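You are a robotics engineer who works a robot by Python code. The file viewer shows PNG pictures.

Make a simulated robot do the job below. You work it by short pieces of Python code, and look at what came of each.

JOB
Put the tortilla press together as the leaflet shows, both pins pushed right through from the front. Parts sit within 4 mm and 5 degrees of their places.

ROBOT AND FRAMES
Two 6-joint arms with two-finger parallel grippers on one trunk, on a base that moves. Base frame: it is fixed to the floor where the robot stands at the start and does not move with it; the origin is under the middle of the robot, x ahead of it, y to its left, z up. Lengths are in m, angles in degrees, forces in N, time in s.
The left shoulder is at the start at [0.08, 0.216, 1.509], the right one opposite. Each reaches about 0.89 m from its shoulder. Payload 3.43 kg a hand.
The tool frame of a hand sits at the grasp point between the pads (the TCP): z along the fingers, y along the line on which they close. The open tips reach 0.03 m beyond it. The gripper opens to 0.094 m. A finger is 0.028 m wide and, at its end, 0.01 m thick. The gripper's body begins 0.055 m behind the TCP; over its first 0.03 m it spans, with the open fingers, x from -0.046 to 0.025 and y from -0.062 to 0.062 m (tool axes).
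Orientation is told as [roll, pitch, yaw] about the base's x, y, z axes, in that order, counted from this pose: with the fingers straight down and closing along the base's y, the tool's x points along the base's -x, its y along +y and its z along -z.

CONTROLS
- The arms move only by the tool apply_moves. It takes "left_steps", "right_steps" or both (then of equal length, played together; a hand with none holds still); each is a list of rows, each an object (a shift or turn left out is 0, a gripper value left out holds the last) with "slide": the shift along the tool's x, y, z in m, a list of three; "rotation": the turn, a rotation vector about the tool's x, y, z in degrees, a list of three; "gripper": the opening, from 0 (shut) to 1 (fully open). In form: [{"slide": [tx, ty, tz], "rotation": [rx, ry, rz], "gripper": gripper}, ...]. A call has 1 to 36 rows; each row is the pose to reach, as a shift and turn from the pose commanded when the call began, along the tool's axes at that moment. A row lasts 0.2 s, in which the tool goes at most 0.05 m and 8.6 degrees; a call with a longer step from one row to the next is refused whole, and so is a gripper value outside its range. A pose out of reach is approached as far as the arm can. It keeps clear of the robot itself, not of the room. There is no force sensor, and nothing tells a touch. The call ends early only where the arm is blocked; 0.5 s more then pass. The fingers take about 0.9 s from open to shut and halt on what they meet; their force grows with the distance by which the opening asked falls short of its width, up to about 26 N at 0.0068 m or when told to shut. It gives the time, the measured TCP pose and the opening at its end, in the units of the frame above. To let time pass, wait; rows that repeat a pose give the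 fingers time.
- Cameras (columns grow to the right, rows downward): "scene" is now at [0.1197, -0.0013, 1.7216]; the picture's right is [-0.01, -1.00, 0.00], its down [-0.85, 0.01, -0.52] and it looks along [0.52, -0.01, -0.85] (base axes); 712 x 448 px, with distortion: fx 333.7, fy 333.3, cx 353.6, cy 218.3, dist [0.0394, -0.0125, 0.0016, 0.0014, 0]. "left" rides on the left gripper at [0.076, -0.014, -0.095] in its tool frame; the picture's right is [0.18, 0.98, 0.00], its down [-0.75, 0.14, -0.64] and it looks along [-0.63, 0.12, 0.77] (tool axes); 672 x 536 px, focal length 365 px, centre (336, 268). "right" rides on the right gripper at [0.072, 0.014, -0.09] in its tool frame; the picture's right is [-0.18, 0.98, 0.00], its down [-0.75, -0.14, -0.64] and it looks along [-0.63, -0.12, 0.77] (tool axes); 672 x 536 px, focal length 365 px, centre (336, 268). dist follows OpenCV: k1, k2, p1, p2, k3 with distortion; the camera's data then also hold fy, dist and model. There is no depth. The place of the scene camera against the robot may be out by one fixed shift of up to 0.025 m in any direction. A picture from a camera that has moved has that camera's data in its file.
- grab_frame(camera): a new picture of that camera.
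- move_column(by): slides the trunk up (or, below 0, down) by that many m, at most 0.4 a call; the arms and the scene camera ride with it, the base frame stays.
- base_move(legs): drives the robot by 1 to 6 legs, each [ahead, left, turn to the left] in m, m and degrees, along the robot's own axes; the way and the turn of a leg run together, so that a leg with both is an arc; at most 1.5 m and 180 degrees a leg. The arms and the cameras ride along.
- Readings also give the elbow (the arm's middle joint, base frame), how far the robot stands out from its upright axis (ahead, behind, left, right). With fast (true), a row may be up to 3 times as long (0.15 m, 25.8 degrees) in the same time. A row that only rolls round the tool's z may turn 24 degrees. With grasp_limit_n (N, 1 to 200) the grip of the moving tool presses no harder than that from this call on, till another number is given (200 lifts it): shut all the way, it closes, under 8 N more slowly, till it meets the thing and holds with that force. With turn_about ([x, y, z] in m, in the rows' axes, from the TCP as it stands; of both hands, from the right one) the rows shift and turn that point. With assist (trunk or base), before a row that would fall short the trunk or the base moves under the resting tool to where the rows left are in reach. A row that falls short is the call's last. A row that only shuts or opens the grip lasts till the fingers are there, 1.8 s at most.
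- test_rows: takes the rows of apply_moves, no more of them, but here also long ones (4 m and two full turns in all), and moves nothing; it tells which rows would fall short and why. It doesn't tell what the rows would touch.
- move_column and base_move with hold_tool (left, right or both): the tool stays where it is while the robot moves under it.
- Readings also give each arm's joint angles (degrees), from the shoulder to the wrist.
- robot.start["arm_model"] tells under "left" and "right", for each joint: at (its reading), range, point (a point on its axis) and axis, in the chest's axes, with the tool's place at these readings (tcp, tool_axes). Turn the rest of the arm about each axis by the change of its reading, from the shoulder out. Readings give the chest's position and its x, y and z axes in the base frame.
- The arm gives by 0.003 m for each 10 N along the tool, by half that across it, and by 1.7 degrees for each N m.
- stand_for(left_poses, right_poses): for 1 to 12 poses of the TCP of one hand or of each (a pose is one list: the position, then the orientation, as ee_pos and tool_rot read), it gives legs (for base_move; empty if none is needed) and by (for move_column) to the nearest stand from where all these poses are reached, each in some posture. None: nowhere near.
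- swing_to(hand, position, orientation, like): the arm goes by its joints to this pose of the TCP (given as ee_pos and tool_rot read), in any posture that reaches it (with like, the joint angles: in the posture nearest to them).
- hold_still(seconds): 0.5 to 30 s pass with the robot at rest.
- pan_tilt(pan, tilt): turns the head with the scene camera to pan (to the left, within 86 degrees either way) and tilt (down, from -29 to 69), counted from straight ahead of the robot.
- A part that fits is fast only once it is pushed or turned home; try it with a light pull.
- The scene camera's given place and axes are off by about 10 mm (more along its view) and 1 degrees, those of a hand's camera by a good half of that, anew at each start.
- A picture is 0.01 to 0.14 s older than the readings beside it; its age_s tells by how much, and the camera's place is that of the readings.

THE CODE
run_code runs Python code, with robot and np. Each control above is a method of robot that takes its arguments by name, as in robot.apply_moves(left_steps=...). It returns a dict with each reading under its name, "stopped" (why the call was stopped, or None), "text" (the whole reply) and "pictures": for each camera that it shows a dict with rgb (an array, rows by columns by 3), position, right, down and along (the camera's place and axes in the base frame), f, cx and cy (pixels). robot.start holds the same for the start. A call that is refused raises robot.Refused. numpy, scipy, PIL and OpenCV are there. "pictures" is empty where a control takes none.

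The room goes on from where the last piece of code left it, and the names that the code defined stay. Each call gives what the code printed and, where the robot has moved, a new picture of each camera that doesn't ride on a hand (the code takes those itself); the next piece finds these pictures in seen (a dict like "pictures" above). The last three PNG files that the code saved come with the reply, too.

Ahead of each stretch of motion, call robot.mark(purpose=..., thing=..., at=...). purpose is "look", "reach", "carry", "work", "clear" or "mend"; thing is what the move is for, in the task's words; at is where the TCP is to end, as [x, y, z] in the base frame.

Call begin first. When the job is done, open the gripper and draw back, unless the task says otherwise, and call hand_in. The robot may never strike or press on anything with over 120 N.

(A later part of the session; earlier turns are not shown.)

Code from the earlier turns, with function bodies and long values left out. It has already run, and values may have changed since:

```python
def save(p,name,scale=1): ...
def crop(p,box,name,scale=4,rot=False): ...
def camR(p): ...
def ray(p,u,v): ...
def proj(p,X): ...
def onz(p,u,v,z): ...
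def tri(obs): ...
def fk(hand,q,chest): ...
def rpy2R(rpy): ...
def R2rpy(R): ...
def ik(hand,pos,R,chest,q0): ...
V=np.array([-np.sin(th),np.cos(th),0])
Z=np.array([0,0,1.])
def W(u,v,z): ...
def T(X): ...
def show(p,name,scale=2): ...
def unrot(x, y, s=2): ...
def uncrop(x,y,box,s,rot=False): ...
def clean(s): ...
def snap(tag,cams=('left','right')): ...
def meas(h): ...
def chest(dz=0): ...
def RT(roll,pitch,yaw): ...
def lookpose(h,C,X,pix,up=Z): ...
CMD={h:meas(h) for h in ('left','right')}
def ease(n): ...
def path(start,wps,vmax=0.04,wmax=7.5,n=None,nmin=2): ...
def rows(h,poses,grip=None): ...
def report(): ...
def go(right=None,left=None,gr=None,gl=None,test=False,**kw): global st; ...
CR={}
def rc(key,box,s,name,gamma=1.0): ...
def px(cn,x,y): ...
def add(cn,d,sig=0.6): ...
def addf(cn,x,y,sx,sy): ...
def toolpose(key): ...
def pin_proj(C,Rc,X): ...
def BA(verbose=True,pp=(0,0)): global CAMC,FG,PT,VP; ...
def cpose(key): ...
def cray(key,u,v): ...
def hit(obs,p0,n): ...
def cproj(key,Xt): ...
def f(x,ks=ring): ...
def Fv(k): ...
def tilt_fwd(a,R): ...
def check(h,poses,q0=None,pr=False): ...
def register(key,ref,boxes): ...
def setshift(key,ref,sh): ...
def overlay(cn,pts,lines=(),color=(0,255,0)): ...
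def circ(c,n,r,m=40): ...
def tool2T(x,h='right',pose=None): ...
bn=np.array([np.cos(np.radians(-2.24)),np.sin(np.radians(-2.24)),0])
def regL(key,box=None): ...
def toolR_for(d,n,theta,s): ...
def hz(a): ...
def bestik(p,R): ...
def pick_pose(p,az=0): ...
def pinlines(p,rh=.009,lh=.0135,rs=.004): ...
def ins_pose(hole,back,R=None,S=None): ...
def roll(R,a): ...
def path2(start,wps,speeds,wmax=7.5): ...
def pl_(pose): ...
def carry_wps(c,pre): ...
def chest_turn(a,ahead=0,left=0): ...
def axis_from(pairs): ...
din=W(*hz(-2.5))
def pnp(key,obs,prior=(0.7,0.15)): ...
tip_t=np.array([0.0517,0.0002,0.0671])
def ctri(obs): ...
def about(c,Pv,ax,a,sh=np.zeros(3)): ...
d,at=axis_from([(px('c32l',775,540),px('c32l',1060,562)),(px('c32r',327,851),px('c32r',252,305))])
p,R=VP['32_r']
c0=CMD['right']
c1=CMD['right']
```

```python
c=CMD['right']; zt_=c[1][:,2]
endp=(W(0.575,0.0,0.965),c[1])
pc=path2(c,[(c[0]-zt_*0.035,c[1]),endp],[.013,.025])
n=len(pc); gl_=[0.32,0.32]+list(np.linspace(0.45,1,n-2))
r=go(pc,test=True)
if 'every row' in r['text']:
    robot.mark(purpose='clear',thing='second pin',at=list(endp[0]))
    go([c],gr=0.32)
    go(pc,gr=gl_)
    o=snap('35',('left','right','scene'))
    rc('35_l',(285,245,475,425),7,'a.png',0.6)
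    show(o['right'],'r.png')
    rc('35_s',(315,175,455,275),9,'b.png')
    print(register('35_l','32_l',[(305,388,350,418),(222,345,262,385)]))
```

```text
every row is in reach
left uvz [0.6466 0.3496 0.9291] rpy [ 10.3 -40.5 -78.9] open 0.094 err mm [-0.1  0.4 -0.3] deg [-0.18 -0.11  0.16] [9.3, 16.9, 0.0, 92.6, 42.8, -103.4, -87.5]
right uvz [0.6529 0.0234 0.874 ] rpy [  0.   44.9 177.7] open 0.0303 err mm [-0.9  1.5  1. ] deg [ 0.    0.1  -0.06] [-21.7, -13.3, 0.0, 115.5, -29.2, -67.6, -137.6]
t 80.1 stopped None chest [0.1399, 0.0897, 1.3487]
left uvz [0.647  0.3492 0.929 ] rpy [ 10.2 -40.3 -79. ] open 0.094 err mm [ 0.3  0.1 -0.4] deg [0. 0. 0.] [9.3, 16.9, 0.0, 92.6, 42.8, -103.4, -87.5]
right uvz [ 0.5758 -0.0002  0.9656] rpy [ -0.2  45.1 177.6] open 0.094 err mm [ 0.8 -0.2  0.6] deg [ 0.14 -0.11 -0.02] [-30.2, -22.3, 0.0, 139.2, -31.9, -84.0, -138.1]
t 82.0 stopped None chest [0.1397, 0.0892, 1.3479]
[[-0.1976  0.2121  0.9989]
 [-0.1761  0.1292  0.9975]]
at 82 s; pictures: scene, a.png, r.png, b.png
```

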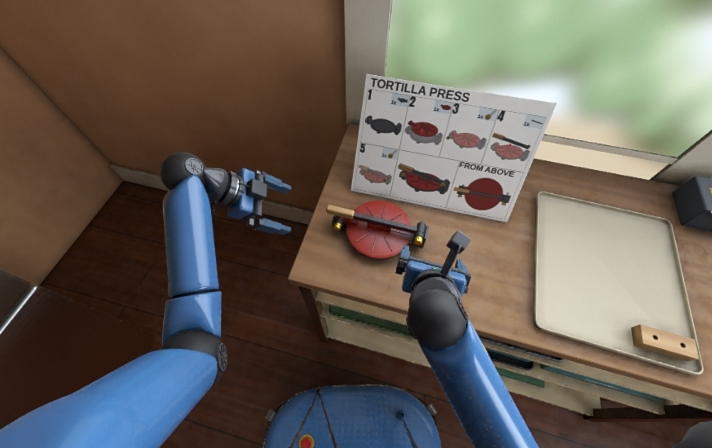

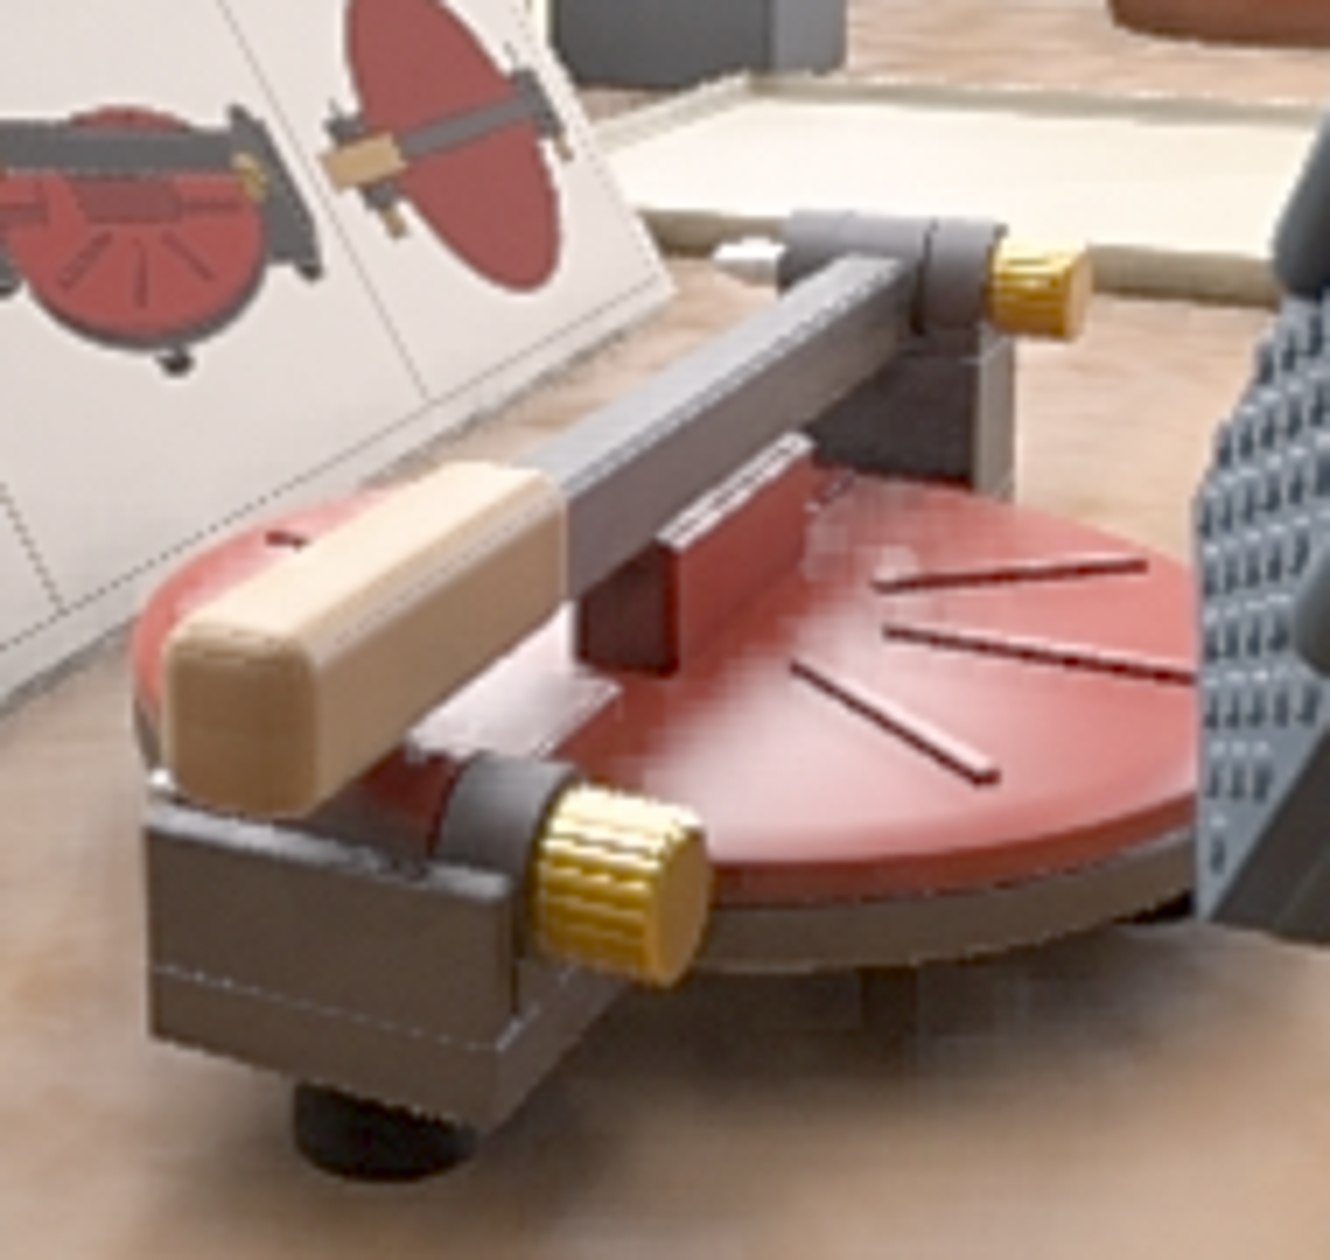

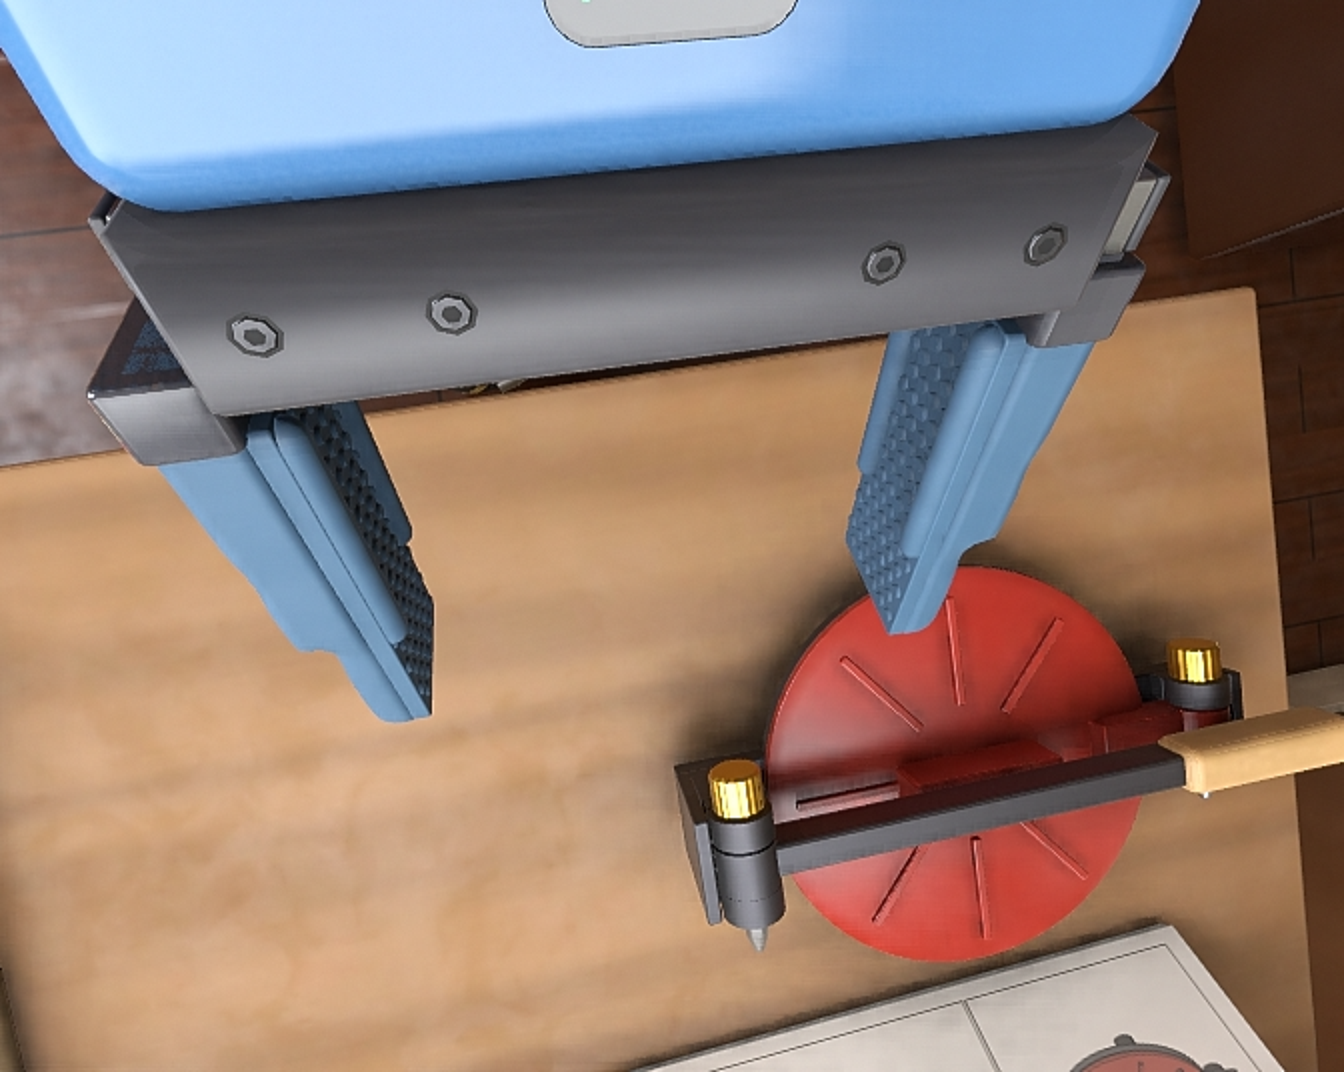

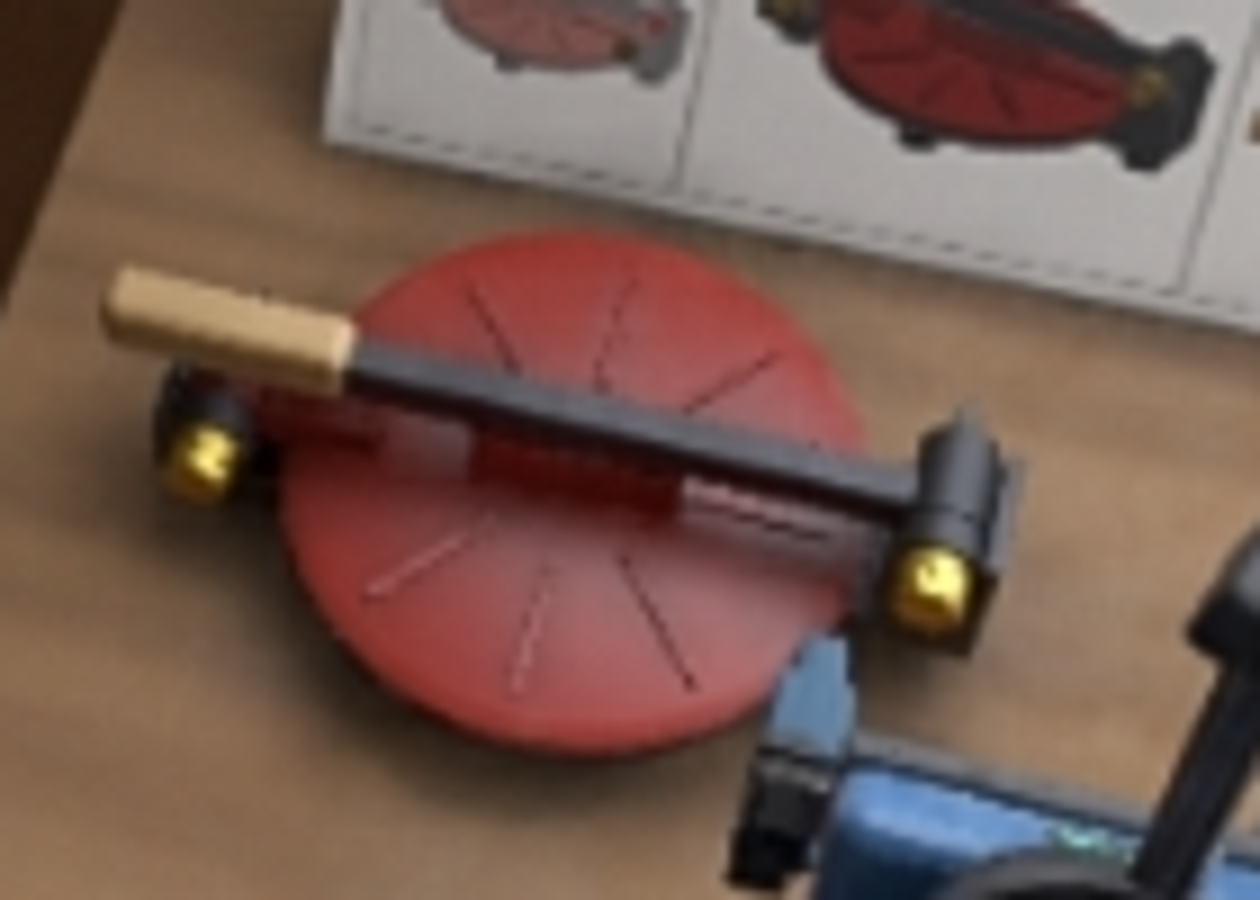

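```python
CR['c35l']=CR['a']; Fv('35_r')
pnp('35_l',[(PT['LwTf'],px('c35l',503,897)),(PT['LwTb'],px('c35l',148,828)),(PT['RpTf'],px('c35l',978,362))])
for nm,h,q in [('left pin',PT['Lh'],(674,900)),('right pin',PT['Rh'],(1076,298))]:
    X=hit(px('c35l',*q),h,hz(87.76)); print(nm,'head end in front of ear (head is 13 mm long):',round((h-X)@bn*1000,1),'dz',round((X[2]-h[2])*1000,1))
a_=hit(px('F35_r',790,858),[0,0,.8665],Z);b_=hit(px('F35_r',1180,772),[0,0,.8665],Z)
print('lever yaw',np.degrees(np.arctan2(*(b_-a_)[1::-1])),'base',87.76)
rc('35_r',(330,290,672,490),4,'c.png',0.7)
```

```text
pnp [ 0.15  0.03  0.31 -0.06 -0.04 -0.07] [ 0.8 -0.  -0.4  0.1 -0.6  0.3]
left pin head end in front of ear (head is 13 mm long): 12.8 dz -0.5
right pin head end in front of ear (head is 13 mm long): 13.5 dz -2.4
lever yaw 88.25212373499349 base 87.76
at 82 s; pictures: c.png
```

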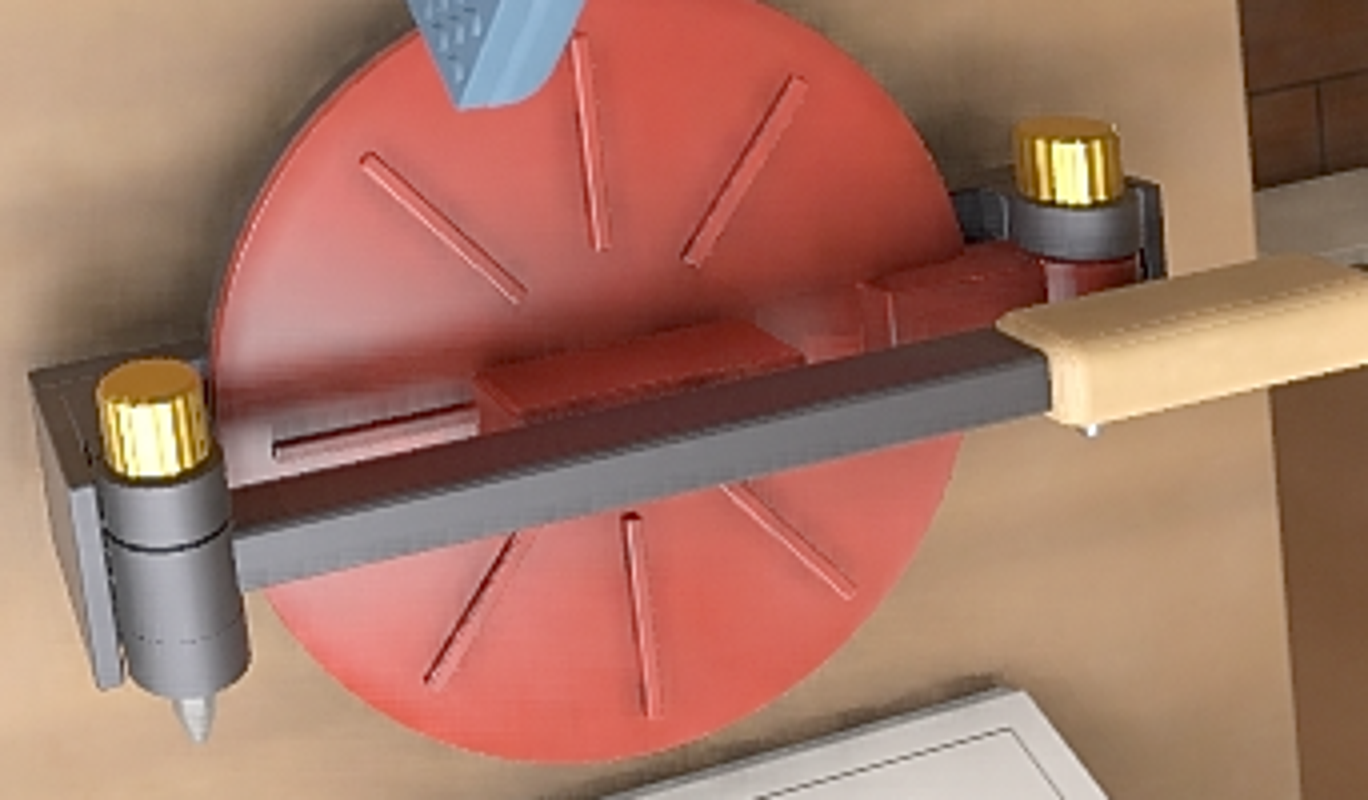

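Request:
hand_in()

```text
Handed in.
```

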